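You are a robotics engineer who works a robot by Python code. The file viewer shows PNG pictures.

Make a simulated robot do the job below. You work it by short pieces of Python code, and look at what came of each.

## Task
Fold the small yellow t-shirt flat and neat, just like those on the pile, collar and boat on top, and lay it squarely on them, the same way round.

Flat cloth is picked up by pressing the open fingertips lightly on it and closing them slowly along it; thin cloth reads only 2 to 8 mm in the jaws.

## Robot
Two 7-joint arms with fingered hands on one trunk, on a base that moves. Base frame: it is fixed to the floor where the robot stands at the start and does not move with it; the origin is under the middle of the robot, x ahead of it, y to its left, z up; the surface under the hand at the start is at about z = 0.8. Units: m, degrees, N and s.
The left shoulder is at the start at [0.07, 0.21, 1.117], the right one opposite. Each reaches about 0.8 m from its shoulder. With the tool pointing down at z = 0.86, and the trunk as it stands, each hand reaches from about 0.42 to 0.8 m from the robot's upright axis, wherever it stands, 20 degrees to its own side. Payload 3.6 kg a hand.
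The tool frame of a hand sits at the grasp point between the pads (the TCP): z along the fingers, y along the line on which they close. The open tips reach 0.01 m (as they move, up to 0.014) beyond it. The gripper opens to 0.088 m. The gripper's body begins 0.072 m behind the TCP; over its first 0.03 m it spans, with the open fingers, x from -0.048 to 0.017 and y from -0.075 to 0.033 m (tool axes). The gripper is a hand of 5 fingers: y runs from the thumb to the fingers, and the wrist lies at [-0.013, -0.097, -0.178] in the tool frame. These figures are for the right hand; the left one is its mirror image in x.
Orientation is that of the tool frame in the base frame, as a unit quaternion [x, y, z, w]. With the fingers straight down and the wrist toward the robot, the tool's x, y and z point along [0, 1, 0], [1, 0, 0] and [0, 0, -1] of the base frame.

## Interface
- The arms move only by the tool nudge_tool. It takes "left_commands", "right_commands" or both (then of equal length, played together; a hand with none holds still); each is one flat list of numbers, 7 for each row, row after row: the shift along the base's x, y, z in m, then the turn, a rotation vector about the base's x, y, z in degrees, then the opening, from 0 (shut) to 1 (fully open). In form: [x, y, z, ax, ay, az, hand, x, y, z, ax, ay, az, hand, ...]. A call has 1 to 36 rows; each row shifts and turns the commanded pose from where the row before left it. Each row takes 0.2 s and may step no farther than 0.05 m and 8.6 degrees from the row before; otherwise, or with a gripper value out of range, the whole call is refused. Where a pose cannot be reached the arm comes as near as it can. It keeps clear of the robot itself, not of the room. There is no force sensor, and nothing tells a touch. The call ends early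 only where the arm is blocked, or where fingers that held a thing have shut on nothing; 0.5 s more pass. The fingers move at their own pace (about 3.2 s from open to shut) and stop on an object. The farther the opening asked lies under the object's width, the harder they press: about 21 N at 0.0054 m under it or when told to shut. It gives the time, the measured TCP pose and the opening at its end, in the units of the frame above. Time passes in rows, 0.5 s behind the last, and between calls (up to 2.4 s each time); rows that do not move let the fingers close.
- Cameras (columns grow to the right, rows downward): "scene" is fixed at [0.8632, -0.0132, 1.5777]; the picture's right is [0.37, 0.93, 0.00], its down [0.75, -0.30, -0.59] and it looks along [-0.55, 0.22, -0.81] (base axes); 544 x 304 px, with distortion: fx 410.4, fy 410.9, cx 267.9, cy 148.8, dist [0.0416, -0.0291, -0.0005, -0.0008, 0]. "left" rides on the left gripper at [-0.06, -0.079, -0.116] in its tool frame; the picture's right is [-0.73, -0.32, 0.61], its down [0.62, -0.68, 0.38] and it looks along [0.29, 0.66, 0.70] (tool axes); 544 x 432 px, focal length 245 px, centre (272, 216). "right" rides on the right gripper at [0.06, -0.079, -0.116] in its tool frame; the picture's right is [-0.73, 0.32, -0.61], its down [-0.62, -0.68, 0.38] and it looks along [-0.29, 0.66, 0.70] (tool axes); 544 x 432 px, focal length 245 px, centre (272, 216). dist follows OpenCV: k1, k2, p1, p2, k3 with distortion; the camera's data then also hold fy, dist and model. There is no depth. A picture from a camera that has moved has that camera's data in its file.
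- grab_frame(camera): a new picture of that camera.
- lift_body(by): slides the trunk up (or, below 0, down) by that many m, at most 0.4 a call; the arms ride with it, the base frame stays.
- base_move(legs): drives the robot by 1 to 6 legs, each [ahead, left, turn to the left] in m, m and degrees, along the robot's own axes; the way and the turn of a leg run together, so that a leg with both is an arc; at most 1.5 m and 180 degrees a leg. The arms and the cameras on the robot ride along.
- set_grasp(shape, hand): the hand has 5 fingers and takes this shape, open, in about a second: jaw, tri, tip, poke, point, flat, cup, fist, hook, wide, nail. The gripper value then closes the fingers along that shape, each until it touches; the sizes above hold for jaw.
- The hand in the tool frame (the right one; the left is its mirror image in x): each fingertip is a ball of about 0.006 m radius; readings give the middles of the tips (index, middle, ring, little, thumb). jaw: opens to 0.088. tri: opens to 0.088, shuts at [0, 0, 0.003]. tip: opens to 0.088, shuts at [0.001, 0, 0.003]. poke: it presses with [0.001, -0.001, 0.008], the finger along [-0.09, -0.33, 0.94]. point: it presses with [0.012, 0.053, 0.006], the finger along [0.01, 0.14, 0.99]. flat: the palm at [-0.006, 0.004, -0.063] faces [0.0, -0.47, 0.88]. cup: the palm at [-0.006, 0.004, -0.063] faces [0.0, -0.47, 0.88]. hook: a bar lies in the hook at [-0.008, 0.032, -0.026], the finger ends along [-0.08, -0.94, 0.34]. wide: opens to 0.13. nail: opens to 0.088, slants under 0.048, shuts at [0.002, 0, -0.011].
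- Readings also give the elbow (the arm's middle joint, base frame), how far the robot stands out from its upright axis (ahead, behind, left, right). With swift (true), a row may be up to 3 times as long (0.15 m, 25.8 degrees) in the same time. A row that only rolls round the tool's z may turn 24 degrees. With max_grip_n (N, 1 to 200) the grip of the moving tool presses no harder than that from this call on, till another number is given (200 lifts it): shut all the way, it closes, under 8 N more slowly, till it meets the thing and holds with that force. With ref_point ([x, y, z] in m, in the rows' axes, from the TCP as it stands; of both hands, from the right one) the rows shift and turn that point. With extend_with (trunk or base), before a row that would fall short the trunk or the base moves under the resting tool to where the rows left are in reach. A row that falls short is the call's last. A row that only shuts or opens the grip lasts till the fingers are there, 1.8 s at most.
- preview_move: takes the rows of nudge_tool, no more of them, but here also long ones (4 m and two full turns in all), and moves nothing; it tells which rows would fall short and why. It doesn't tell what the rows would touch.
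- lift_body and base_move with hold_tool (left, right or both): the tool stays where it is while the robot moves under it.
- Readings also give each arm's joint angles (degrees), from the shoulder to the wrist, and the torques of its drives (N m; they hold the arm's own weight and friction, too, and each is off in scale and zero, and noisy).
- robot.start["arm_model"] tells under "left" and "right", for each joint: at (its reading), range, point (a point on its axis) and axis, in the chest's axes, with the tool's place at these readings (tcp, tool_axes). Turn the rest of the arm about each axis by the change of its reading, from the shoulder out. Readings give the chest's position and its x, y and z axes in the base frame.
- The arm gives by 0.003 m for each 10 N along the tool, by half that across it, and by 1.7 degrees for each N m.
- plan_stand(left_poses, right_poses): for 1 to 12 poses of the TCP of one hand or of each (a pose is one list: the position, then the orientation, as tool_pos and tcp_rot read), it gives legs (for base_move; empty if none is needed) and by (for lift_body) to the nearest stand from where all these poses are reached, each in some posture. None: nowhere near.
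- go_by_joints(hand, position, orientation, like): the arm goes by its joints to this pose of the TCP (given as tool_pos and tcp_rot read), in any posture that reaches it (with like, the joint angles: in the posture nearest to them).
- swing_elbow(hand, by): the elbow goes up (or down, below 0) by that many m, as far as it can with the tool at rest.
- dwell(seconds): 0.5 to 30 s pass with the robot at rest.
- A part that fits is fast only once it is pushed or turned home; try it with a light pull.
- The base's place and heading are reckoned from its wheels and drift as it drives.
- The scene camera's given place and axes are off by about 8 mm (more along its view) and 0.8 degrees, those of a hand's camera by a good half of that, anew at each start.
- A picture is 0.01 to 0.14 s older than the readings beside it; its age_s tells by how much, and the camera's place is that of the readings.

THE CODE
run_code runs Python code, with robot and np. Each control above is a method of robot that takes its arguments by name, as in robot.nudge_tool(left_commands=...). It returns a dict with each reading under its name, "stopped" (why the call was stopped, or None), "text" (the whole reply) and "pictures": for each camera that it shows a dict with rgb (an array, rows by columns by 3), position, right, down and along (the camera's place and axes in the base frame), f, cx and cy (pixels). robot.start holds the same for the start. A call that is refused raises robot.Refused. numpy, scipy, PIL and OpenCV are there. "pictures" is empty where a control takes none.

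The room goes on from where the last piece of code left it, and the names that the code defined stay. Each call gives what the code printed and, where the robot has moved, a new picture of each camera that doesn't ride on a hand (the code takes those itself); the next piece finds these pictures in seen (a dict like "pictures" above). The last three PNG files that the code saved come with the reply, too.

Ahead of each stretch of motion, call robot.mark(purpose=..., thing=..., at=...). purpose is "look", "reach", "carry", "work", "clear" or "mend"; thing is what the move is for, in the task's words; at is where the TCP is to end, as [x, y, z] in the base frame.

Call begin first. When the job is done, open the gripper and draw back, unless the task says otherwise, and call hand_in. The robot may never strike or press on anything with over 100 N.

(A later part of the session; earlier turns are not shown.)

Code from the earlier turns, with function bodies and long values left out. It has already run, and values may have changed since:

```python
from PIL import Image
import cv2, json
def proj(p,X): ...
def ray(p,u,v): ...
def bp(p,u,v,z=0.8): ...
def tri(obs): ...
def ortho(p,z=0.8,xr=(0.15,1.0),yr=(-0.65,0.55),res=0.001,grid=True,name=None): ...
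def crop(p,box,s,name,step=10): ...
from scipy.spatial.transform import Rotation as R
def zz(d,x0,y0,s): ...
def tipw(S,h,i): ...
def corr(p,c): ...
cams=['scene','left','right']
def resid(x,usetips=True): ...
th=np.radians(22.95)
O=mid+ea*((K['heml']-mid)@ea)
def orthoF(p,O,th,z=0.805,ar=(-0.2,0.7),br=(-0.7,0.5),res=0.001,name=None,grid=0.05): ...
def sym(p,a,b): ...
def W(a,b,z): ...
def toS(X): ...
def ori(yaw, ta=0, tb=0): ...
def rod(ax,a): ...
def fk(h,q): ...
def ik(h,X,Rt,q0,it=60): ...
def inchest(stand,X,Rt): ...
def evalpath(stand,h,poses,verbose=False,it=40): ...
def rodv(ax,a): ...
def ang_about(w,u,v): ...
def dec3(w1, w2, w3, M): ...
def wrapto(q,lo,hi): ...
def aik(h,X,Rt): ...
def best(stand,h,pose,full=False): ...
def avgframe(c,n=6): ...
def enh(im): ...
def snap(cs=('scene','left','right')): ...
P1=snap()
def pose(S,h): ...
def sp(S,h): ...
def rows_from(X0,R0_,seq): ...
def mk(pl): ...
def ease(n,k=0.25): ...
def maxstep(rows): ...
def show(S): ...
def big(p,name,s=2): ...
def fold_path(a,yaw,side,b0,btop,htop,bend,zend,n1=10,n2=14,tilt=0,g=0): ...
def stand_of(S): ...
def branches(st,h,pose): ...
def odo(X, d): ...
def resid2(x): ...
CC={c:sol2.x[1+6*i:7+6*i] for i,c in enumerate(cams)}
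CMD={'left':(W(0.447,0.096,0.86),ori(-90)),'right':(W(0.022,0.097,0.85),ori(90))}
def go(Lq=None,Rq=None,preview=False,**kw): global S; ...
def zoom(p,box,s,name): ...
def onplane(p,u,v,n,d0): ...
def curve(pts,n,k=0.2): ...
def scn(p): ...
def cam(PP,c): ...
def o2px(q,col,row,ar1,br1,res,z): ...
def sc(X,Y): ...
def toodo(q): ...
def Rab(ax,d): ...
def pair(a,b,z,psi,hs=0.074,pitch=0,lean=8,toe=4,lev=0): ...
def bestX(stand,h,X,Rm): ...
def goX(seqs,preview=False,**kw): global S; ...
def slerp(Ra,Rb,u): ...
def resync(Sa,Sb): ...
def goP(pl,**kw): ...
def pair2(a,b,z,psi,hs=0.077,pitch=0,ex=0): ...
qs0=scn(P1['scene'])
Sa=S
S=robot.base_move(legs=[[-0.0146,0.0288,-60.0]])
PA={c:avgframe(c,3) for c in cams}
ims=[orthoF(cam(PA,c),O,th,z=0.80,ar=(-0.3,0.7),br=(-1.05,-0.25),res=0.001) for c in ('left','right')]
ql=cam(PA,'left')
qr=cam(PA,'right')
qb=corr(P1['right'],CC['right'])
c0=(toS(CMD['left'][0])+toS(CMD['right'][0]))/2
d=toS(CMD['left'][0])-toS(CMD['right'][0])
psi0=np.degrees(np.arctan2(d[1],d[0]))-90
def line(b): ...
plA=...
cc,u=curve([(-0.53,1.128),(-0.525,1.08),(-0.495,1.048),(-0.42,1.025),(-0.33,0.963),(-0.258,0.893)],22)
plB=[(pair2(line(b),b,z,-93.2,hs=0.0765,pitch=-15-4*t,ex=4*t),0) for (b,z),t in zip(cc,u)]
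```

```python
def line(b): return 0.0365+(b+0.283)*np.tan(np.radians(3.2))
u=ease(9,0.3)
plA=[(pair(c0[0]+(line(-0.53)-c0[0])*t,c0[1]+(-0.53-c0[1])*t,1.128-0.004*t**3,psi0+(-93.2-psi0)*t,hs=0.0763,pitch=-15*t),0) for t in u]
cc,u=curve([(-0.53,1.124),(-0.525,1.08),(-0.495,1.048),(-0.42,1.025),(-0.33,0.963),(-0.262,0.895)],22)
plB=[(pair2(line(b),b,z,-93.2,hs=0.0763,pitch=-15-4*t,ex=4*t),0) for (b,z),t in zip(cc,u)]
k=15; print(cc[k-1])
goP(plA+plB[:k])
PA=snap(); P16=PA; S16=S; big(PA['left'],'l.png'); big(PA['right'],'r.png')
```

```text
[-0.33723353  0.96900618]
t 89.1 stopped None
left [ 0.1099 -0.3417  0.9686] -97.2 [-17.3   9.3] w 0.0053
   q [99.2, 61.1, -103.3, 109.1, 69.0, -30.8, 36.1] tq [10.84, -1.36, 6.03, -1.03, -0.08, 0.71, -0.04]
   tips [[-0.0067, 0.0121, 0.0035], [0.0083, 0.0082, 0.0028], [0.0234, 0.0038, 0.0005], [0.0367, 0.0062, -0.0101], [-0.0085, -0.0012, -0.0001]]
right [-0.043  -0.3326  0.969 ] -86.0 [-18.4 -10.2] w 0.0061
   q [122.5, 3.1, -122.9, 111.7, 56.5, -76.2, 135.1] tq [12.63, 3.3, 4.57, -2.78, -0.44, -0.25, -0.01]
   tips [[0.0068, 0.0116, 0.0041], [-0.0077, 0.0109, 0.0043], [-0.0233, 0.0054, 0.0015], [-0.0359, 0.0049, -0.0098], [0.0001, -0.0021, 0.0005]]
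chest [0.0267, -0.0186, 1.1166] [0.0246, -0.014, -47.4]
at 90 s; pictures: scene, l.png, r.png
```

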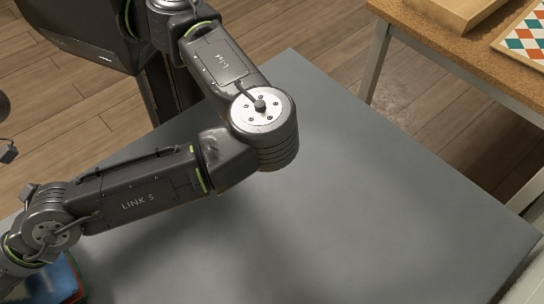

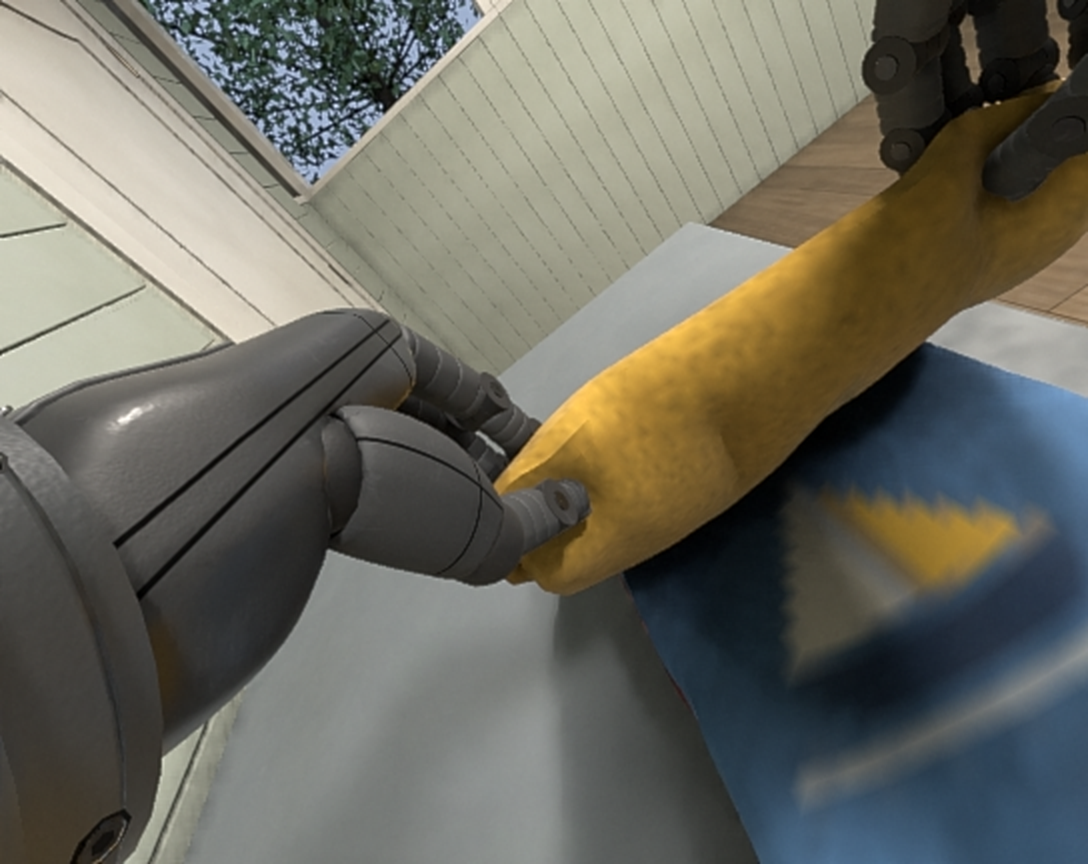

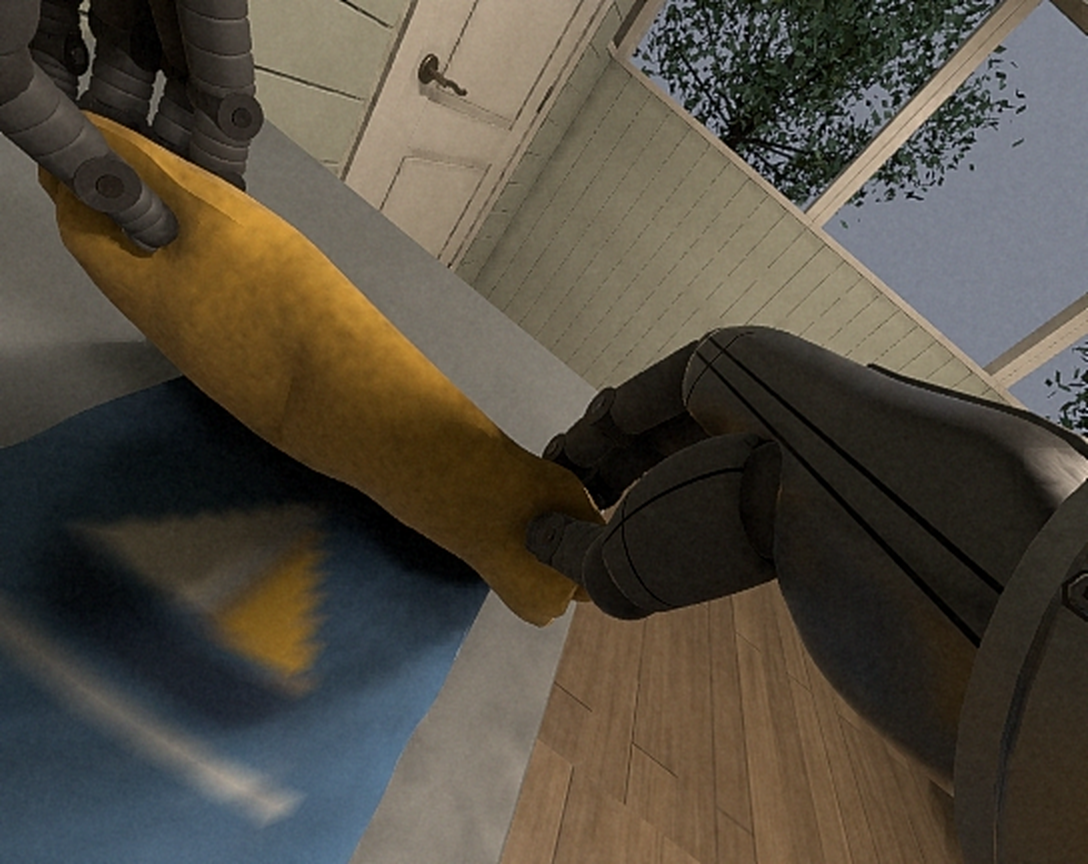

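```python
cc2,u=curve([(-0.3372,0.969),(-0.295,0.928),(-0.260,0.888)],8,0.3)
t0=0.73
plC=[(pair2(line(b),b,z,-93.2,hs=0.0760,pitch=-18-1.5*t,ex=3+1*t),0) for (b,z),t in zip(cc2,u)]
if goP(plC,preview=True):
    goP(plC)
    PA=snap(); P17=PA; S17=S; big(PA['left'],'l.png'); big(PA['right'],'r.png'); zoom(PA['scene'],(0,170,160,304),6,'s.png')
```

```text
{'left_commands': (np.float64(0.0183), np.float64(0.24)), 'right_commands': (np.float64(0.0183), np.float64(0.38))}
every row is in reach
left fingertips at the last pose, as now bent (base frame): [[0.516, -0.266, 0.889], [0.53, -0.258, 0.888], [0.542, -0.25, 0.886], [0.555, -0.245, 0.895], [0.511, -0.253, 0.888]]
right fingertips at the last pose, as now bent (base frame): [[0.388, -0.31, 0.889], [0.374, -0.317, 0.886], [0.359, -0.319, 0.885], [0.345, -0.323, 0.893], [0.375, -0.301, 0.887]]
t 94.4 stopped None
left [ 0.1133 -0.2648  0.888 ] -97.4 [-18.9   9.5] w 0.0053
   q [85.0, 73.7, -103.4, 121.6, 42.4, -23.3, 50.4] tq [8.16, 1.28, 5.41, 0.42, -0.15, 0.55, -0.04]
   tips [[-0.0067, 0.0121, 0.0035], [0.0083, 0.0082, 0.0028], [0.0234, 0.0038, 0.0005], [0.0367, 0.0062, -0.0101], [-0.0085, -0.0012, -0.0001]]
right [-0.0378 -0.2559  0.8884] -84.7 [-19.8 -11.8] w 0.0061
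   q [119.0, -13.4, -129.8, 116.5, 53.4, -80.8, 157.3] tq [10.6, 3.11, 3.57, -1.76, -0.11, -0.17, 0.02]
   tips [[0.0061, 0.0117, 0.0046], [-0.0077, 0.0109, 0.0043], [-0.0233, 0.0054, 0.0015], [-0.0359, 0.0049, -0.0098], [-0.0002, -0.0022, 0.0002]]
chest [0.0267, -0.0178, 1.1171] [0.0246, -0.014, -47.5]
at 94 s; pictures: scene, l.png, r.png, s.png
```

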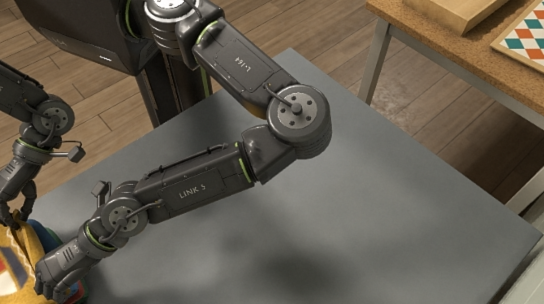

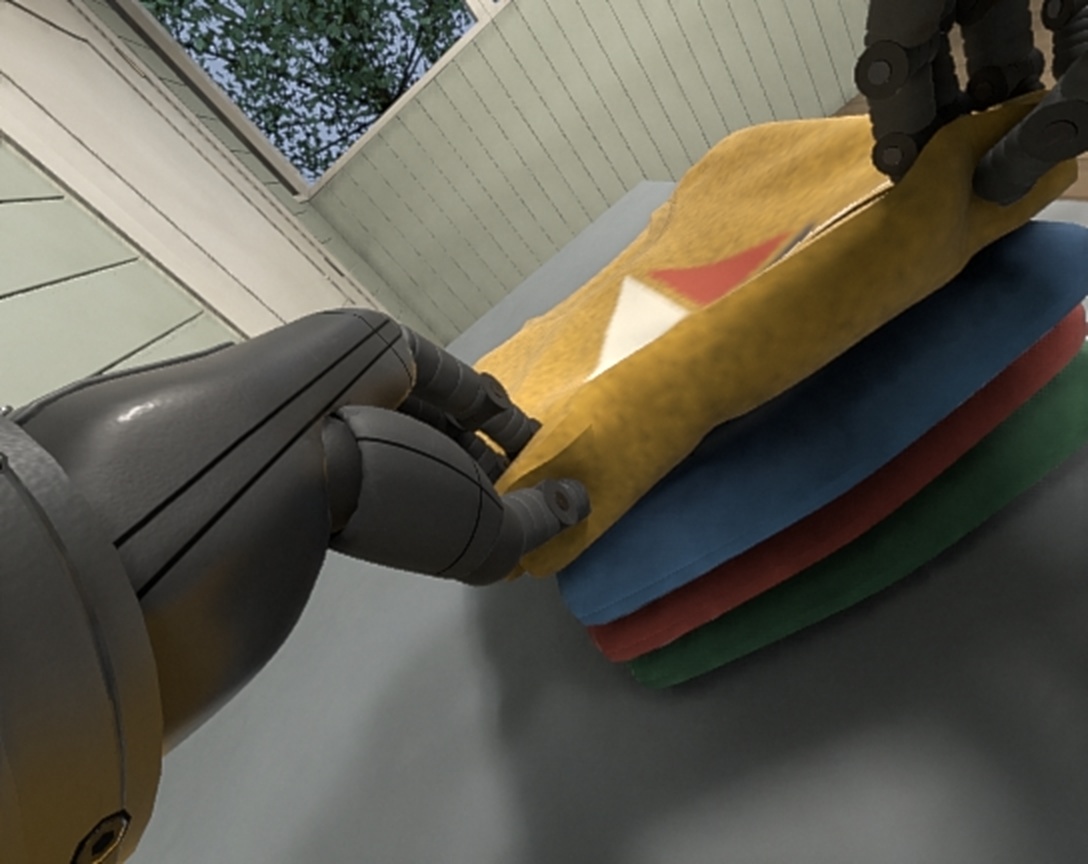

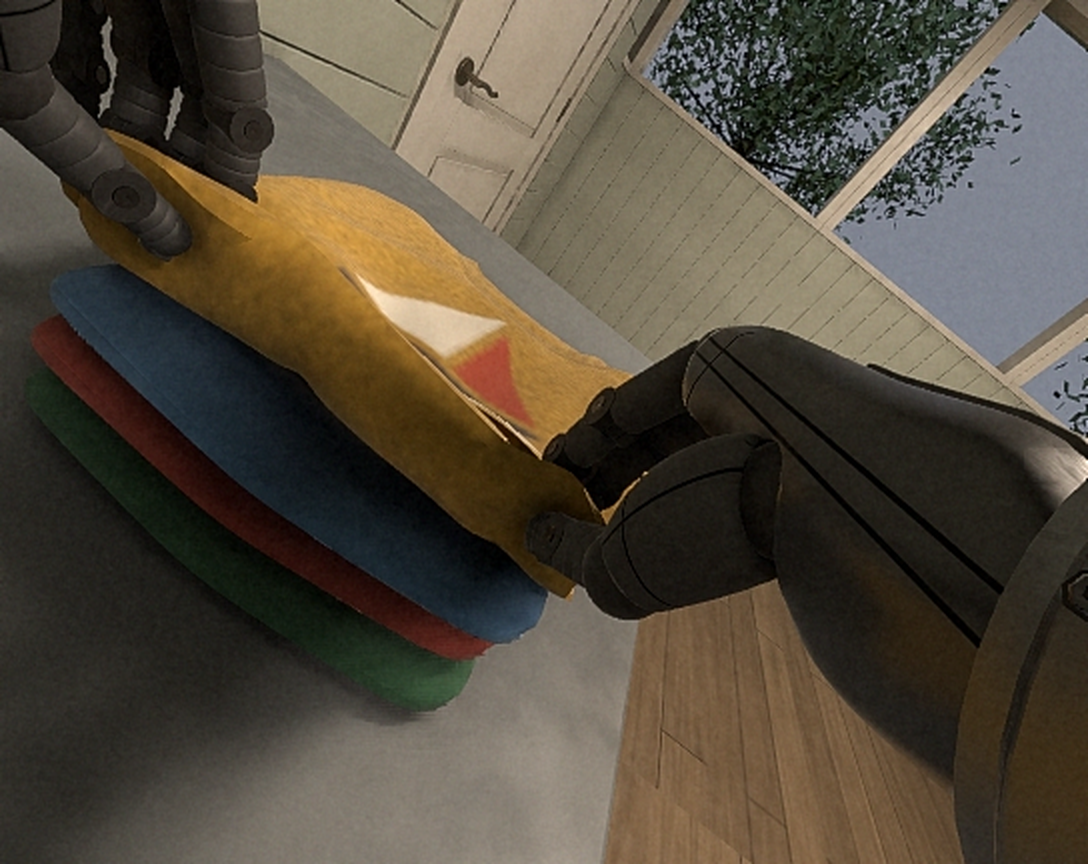

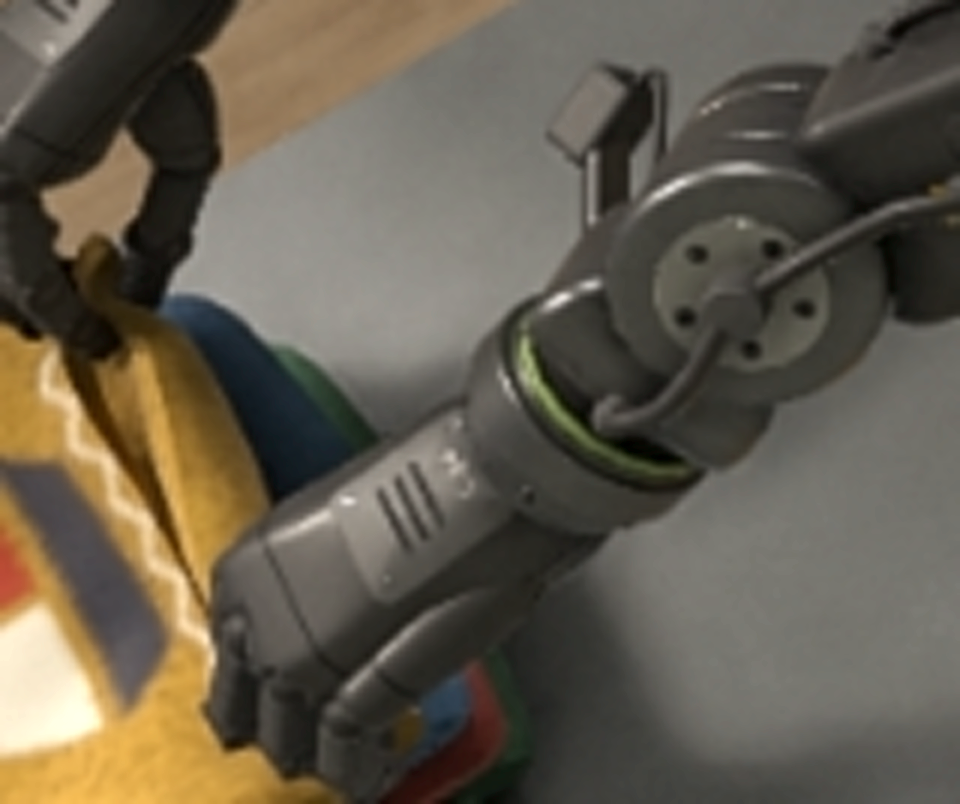

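```python
ql=cam(PA,'left'); qr=cam(PA,'right')
for nm,a_,b_ in [('sail tip',(630,277),(508,323)),('red tip',(648,275),(507,335)),('red outer',(789,234),(531,429)),('white inner',(690,312),(447,358)),('collar far',(526,324),(474,262)),('collar near',(655,212),(597,357))]:
    X,e=tri([(ql,a_[0]/2-.5,a_[1]/2-.5),(qr,b_[0]/2-.5,b_[1]/2-.5)]); print(nm,np.round(toS(X),4),round(e[0],4))
for nm,a_,b_ in [('blue far corner',(585,622),(50,292)),('red far',(612,660),(32,340)),('green far',(650,686),(25,390))]:
    X,e=tri([(ql,a_[0]/2-.5,a_[1]/2-.5),(qr,b_[0]/2-.5,b_[1]/2-.5)]); print(nm,np.round(toS(X),4),round(e[0],4))
ims=[orthoF(q,O,th,z=0.855,ar=(-0.1,0.2),br=(-0.52,-0.18),res=0.0005,grid=0.02) for q in (ql,qr)]
Image.fromarray(np.hstack(ims)).save('a.png')
```

```text
sail tip [ 0.0226 -0.3916  0.883 ] 0.0015
red tip [ 0.0181 -0.378   0.8825] 0.0013
red outer [-0.0182 -0.3183  0.8801] 0.0002
white inner [ 0.0277 -0.3212  0.8809] 0.0005
collar far [ 0.0781 -0.4907  0.8692] 0.0007
collar near [-0.0334 -0.4718  0.875 ] 0.0006
blue far corner [ 0.1273 -0.2542  0.8532] 0.0004
red far [ 0.1316 -0.2544  0.8307] 0.0004
green far [ 0.1288 -0.2513  0.8119] 0.0002
at 94 s; pictures: a.png
```

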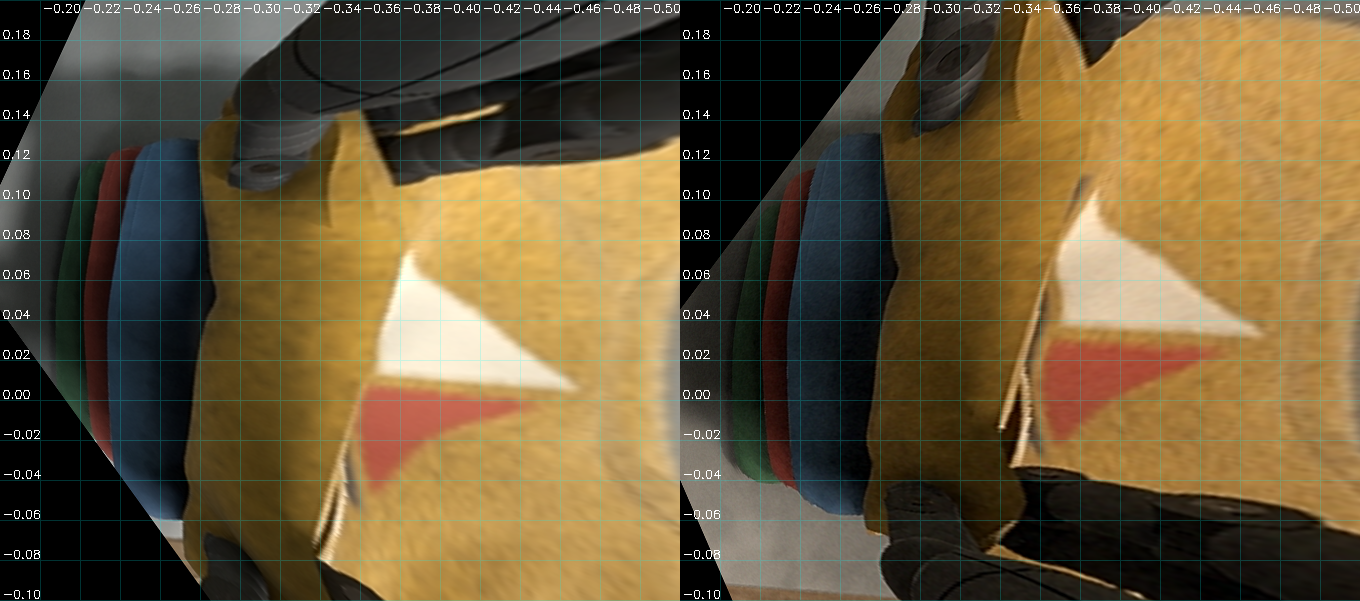

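```python
robot.mark(purpose='clear',thing='folded yellow t-shirt on the pile',at=list(W(0.04,-0.215,0.97)))
seq=[(-0.257,0.885,-19,0),(-0.254,0.883,-18.5,0),(-0.251,0.883,-18,0.14),(-0.246,0.883,-17,0.21),(-0.240,0.883,-16,0.28),(-0.234,0.884,-15,0.35),(-0.228,0.886,-14,0.42),(-0.222,0.891,-13,0.48),(-0.217,0.903,-11,0.52),(-0.215,0.925,-8,0.52),(-0.215,0.95,-5,0.52),(-0.215,0.968,-3,0.52),(-0.215,0.975,-2,0.52)]
plD=[(pair2(line(b),b,z,-93.2,hs=0.0760,pitch=p_,ex=4),g) for b,z,p_,g in seq]
if goP(plD,preview=True):
    goP(plD)
    PA={c:avgframe(c,3) for c in cams}; P18=PA; S18=S; big(PA['left'],'l.png'); big(PA['right'],'r.png'); zoom(PA['scene'],(0,170,160,304),6,'s.png')
```

```text
{'left_commands': (np.float64(0.025), np.float64(3.0)), 'right_commands': (np.float64(0.025), np.float64(3.0))}
every row is in reach
left fingertips at the last pose, as now bent (base frame): [[0.501, -0.224, 0.972], [0.514, -0.215, 0.972], [0.527, -0.207, 0.971], [0.541, -0.205, 0.98], [0.496, -0.21, 0.976]]
right fingertips at the last pose, as now bent (base frame): [[0.372, -0.268, 0.973], [0.359, -0.274, 0.97], [0.344, -0.275, 0.969], [0.33, -0.282, 0.977], [0.359, -0.257, 0.974]]
t 97.8 stopped None
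left [ 0.1165 -0.2193  0.9751] -97.2 [-1.6  8.3] w 0.0448
   q [103.1, 75.9, -98.4, 124.2, 85.5, -52.3, 27.0] tq [8.33, -1.71, 5.65, -0.7, -0.08, 0.61, -0.02]
   tips [[-0.0054, 0.0285, 0.0033], [0.009, 0.0293, 0.0026], [0.0232, 0.0283, 0.0002], [0.036, 0.0313, -0.0108], [0.0005, -0.0304, 0.003]]
right [-0.0353 -0.2107  0.9749] -85.4 [ -2.9 -11.8] w 0.0452
   q [129.1, -0.8, -113.4, 119.6, 75.5, -72.3, 141.6] tq [10.38, 4.23, 4.04, -2.7, -0.47, -0.19, 0.05]
   tips [[0.0051, 0.029, 0.0021], [-0.0092, 0.029, 0.0024], [-0.0227, 0.0284, 0.0002], [-0.0359, 0.0316, -0.0097], [0.0001, -0.03, 0.0031]]
chest [0.0264, -0.0177, 1.1157] [0.0246, -0.014, -47.5]
at 98 s; pictures: scene, l.png, r.png, s.png
```

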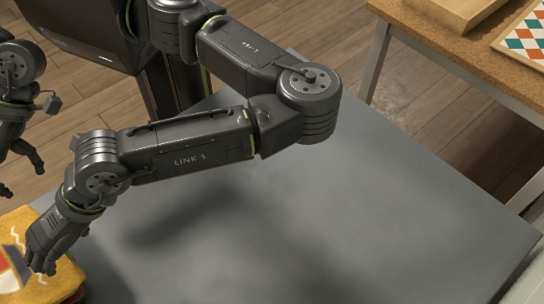

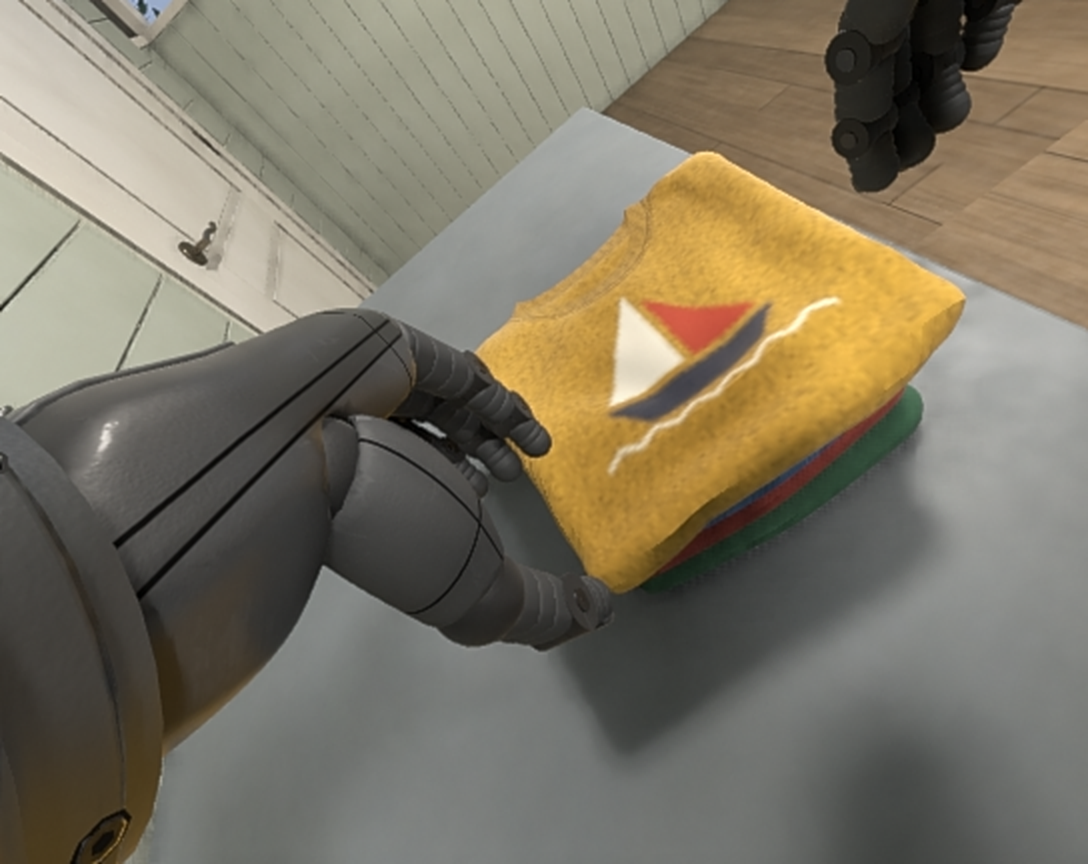

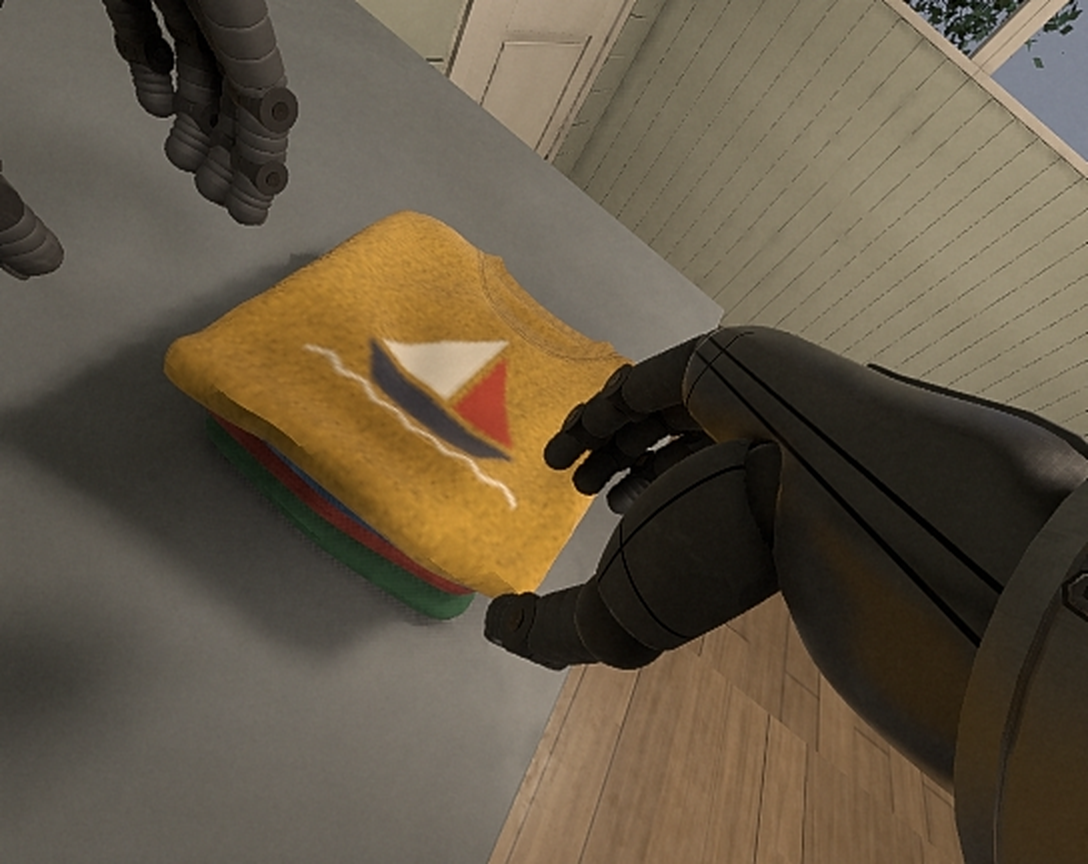

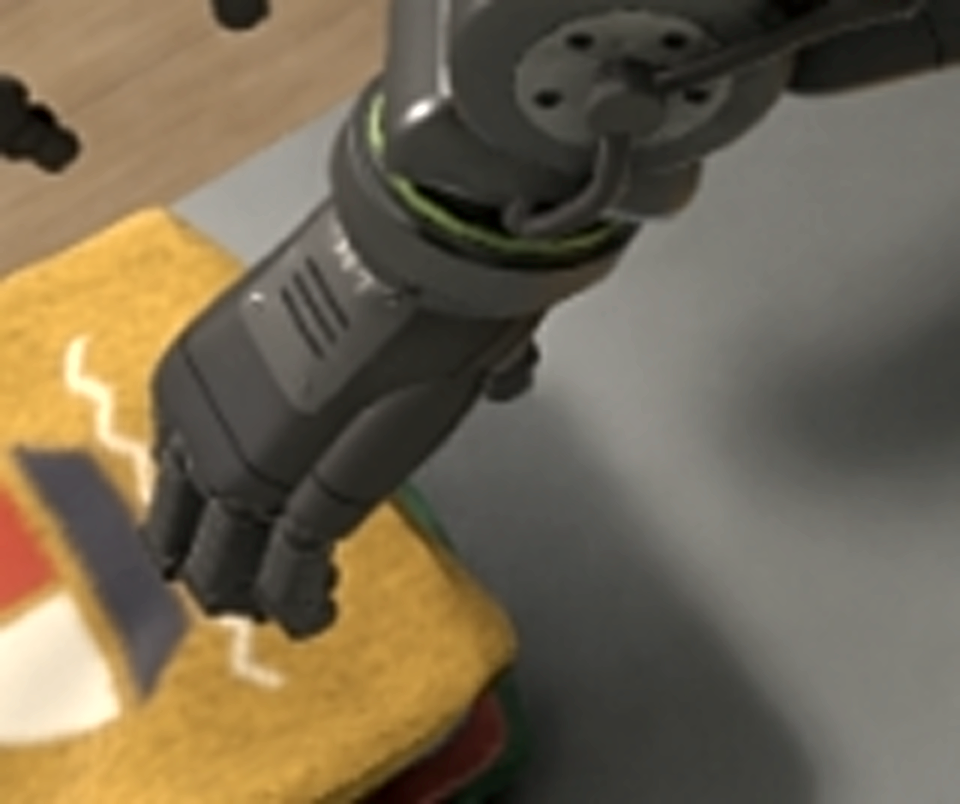

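```python
ql=cam(PA,'left'); qr=cam(PA,'right')
for nm,a_,b_ in [('sail tip',(623,296),(510,342)),('white outer',(611,409),(380,340)),('white inner',(684,358),(448,398)),('red outer',(755,302),(513,449)),('wave far',(612,473),(306,347)),('wave near',(840,301),(514,508)),('collar far',(517,303),(501,257)),('collar near',(626,209),(610,343)),('fold far corner',(620,593),(165,365)),('fold near corner',(966,298),(530,597))]:
    X,e=tri([(ql,a_[0]/2-.5,a_[1]/2-.5),(qr,b_[0]/2-.5,b_[1]/2-.5)]); print(nm,np.round(toS(X),4),round(e[0],4))
# plane sweep
zs=np.arange(0.86,0.915,0.001); kw=dict(ar=(-0.1,0.17),br=(-0.52,-0.2),res=0.001,grid=0)
def nrm(im):
    g=np.log(im.astype(np.float32).mean(-1)+5); g=cv2.GaussianBlur(g,(0,0),0.9)-cv2.GaussianBlur(g,(0,0),4); return g
sc_=[]
for z in zs:
    A=nrm(orthoF(ql,O,th,z=z,**kw)); B=nrm(orthoF(qr,O,th,z=z,**kw)); G=lambda x: cv2.GaussianBlur(x,(0,0),7)
    sc_.append(G(A*B)/np.sqrt(G(A*A)*G(B*B)+1e-12))
sc_=np.array(sc_); Z=zs[sc_.argmax(0)]; Cf=sc_.max(0)
np.set_printoptions(linewidth=220)
print('b:',np.round(-0.2-np.arange(30,300,20)*0.001,2))
for r in range(30,250,20): print(round(0.17-r*0.001,2),' '.join(f'{(Z[r,c]-0.8)*1000:4.0f}' if Cf[r,c]>0.4 else '   .' for c in range(30,300,20)))
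kw=dict(ar=(-0.1,0.18),br=(-0.52,-0.19),res=0.0005,grid=0.02)
ims=[orthoF(q,O,th,z=0.878,**kw) for q in (ql,qr)]
blue=np.array([(0.133,-0.25),(0.121,-0.466),(0.074,-0.487),(-0.030,-0.478),(-0.066,-0.452),(-0.055,-0.243),(0.035,-0.234),(0.133,-0.25)])
for im in ims:
    pts=np.stack([(-0.19-blue[:,1])/0.0005,(0.18-blue[:,0])/0.0005],1).astype(np.int32); cv2.polylines(im,[pts],False,(0,0,255),1)
Image.fromarray(np.hstack(ims)).save('b.png')
```

```text
sail tip [ 0.0232 -0.3836  0.8873] 0.0009
white outer [ 0.0772 -0.3127  0.8901] 0.0008
white inner [ 0.0289 -0.3123  0.8842] 0.001
red outer [-0.0183 -0.3109  0.8833] 0.0007
wave far [ 0.0985 -0.2805  0.8881] 0.0009
wave near [-0.0348 -0.2711  0.8913] 0.0008
collar far [ 0.0761 -0.4812  0.8752] 0.0011
collar near [-0.0387 -0.4856  0.8699] 0.001
fold far corner [ 0.1289 -0.2301  0.8843] 0.0016
fold near corner [-0.0636 -0.2372  0.8855] 0.0017
b: [-0.23 -0.25 -0.27 -0.29 -0.31 -0.33 -0.35 -0.37 -0.39 -0.41 -0.43 -0.45 -0.47 -0.49]
0.14    .   83   83   87   88    .    .    .    .    .    .    .    .    .
0.12   77   85   86   89    .    .    .    .    .    .    .    .    .    .
0.1  101   88   90   92    .    .    .    .    .    .    .    .    .    .
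0.08  107   89   88   89   87   87    .    .    .    .    .    .    .    .
0.06  113   88   87   84   82   87   87   86    .    .   68    .    .    .
0.04  115   87   86   88   69   85   88   88   85    .    .    .    .    .
0.02   82  115  107   87   70   84   85   86   85    .   77    .    .    .
0.0   60   86   92   91   86   78   79   81    .    .   92   89    .    .
-0.02   60   88   91   89   84    .    .    .    .   85   82    .    .    .
-0.04    .   89   89   87    .    .    .    .    .    .    .    .    .    .
-0.06    .    .   94   91    .    .  114    .    .    .    .  112  107  101
at 98 s; pictures: b.png
```

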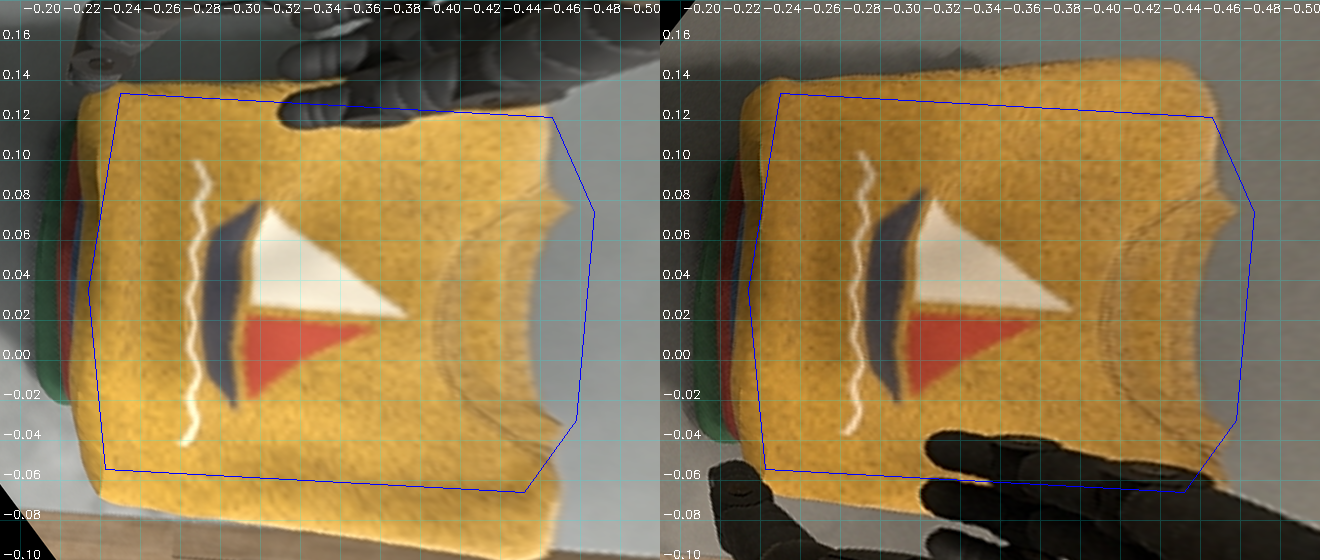

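```python
robot.mark(purpose='clear',thing='folded yellow t-shirt on the pile',at=list(W(-0.21,-0.30,1.03)))
tg={'left':(W(0.25,-0.26,1.03),ori(-100)),'right':(W(-0.21,-0.30,1.03),ori(-62))}
u=ease(10,0.3); sq={h:[(CMD[h][0]+(tg[h][0]-CMD[h][0])*t,slerp(CMD[h][1],tg[h][1],t),1.0) for t in u] for h in tg}
if goX(sq,preview=True):
    goX(sq)
    PA={c:avgframe(c,4) for c in cams}; P19=PA; S19=S; big(PA['left'],'l.png'); big(PA['right'],'r.png'); zoom(PA['scene'],(0,170,160,304),6,'s.png')
```

```text
{'left_commands': (np.float64(0.0198), np.float64(1.14)), 'right_commands': (np.float64(0.0268), np.float64(3.42))}
every row is in reach
left fingertips at the last pose, as now bent (base frame): [[0.645, -0.224, 1.027], [0.658, -0.221, 1.027], [0.672, -0.218, 1.03], [0.685, -0.217, 1.041], [0.636, -0.165, 1.026]]
right fingertips at the last pose, as now bent (base frame): [[0.261, -0.425, 1.026], [0.252, -0.436, 1.026], [0.243, -0.447, 1.029], [0.236, -0.458, 1.039], [0.212, -0.392, 1.026]]
t 100.4 stopped None
left [ 0.2498 -0.26    1.0295] -99.7 [-0.3  0.2] w 0.087
   q [109.0, 70.1, -97.6, 94.8, 100.5, -62.4, -5.0] tq [10.37, -2.74, 5.99, -0.76, 0.07, 0.57, 0.01]
   tips [[-0.0046, 0.047, 0.0031], [0.0092, 0.0491, 0.0043], [0.023, 0.0508, 0.0003], [0.0353, 0.0479, -0.0168], [0.0001, -0.0504, 0.0018]]
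right [-0.2098 -0.2999  1.0298] -62.0 [ 0.  -0.1] w 0.0817
   q [141.8, 41.8, -125.7, 133.4, 80.3, -58.7, 83.7] tq [10.03, -2.21, 4.71, -3.21, -0.3, 0.08, 0.0]
   tips [[0.0051, 0.0491, 0.0024], [-0.0107, 0.0494, 0.0047], [-0.0239, 0.0508, 0.0], [-0.0377, 0.0478, -0.0156], [0.0001, -0.0494, 0.0014]]
chest [0.0259, -0.0183, 1.1167] [0.0246, -0.014, -47.5]
at 102 s; pictures: scene, l.png, r.png, s.png
```

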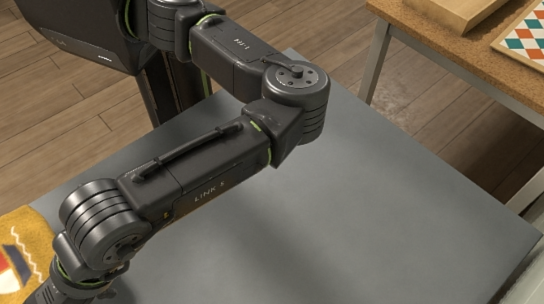

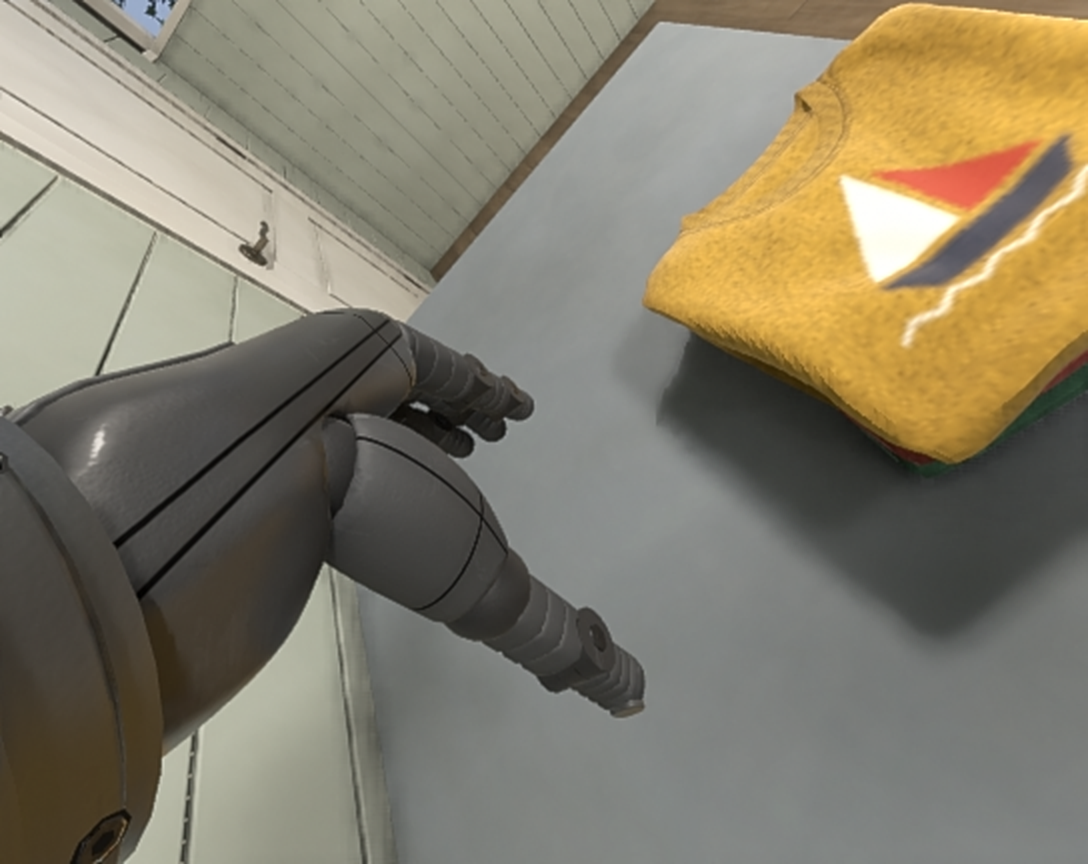

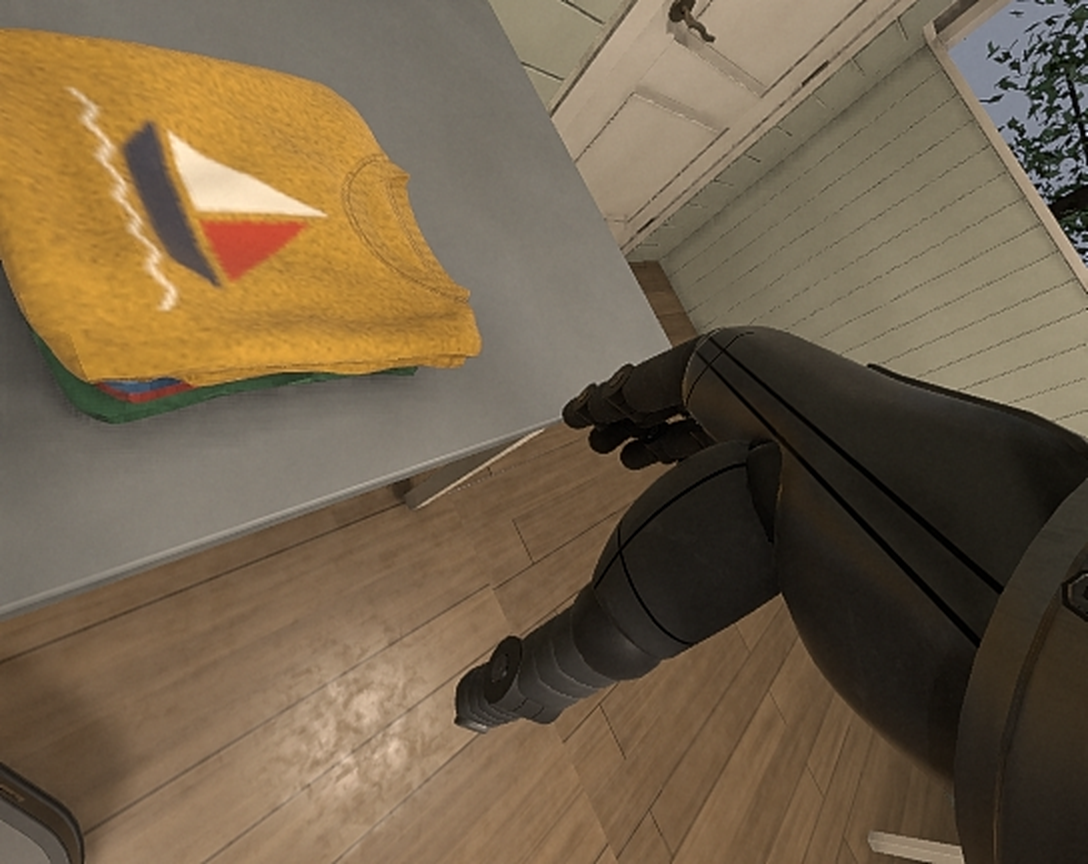

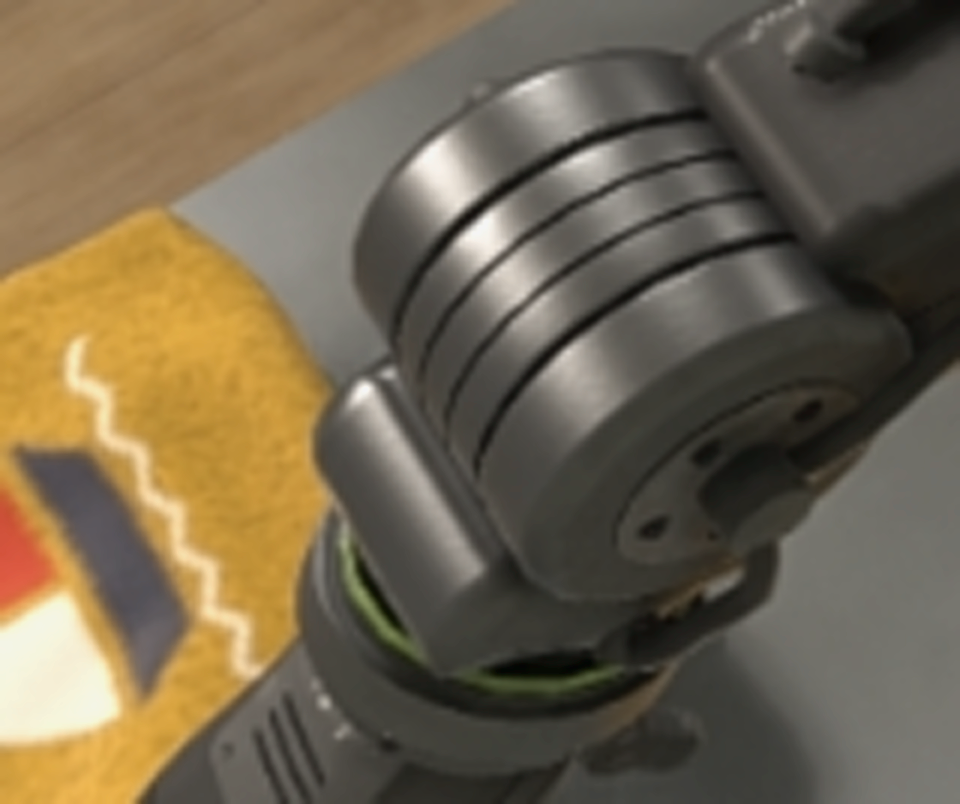

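```python
views=[(cam(P18,'left')),(cam(P18,'right')),(cam(P19,'left')),(cam(P19,'right'))]
def ymask(im):
    h=cv2.cvtColor(im,cv2.COLOR_RGB2HSV); return (h[...,0]>12)&(h[...,0]<30)&(h[...,1]>150)&(h[...,2]>70)
for nm,obs in {'near shoulder':[(0,(705,153)),(2,(903,4)),(3,(480,345))],'far shoulder':[(1,(420,213)),(2,(648,290)),(3,(335,95))],'fold near':[(0,(966,298)),(3,(88,381))],'fold far':[(1,(165,365)),(2,(945,462))],'collar near':[(0,(626,209)),(2,(795,95)),(3,(469,291))],'collar far':[(0,(517,303)),(1,(501,257)),(2,(684,216)),(3,(409,175))],'sail tip':[(2,(838,174)),(3,(328,215))]}.items():
    X,e=tri([(views[i],p[0]/2-.5,p[1]/2-.5) for i,p in obs]); print(nm,np.round(toS(X),3),np.round(e,4))
zoom(P19['right'],(0,0,260,230),5,'r.png'); zoom(P19['left'],(310,0,544,250),4,'l.png')
```

```text
near shoulder [-0.092 -0.446  0.887] [0.0021 0.0008 0.0027]
far shoulder [ 0.14  -0.454  0.879] [0.0017 0.0006 0.0013]
fold near [-0.063 -0.235  0.885] [0.0002 0.0002]
fold far [ 0.135 -0.237  0.875] [0.0001 0.0001]
collar near [-0.038 -0.485  0.87 ] [0.0011 0.0007 0.0004]
collar far [ 0.076 -0.489  0.87 ] [0.0013 0.0018 0.0005 0.0008]
sail tip [ 0.024 -0.389  0.884] [0.0008 0.0008]
at 102 s; pictures: r.png, l.png
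```

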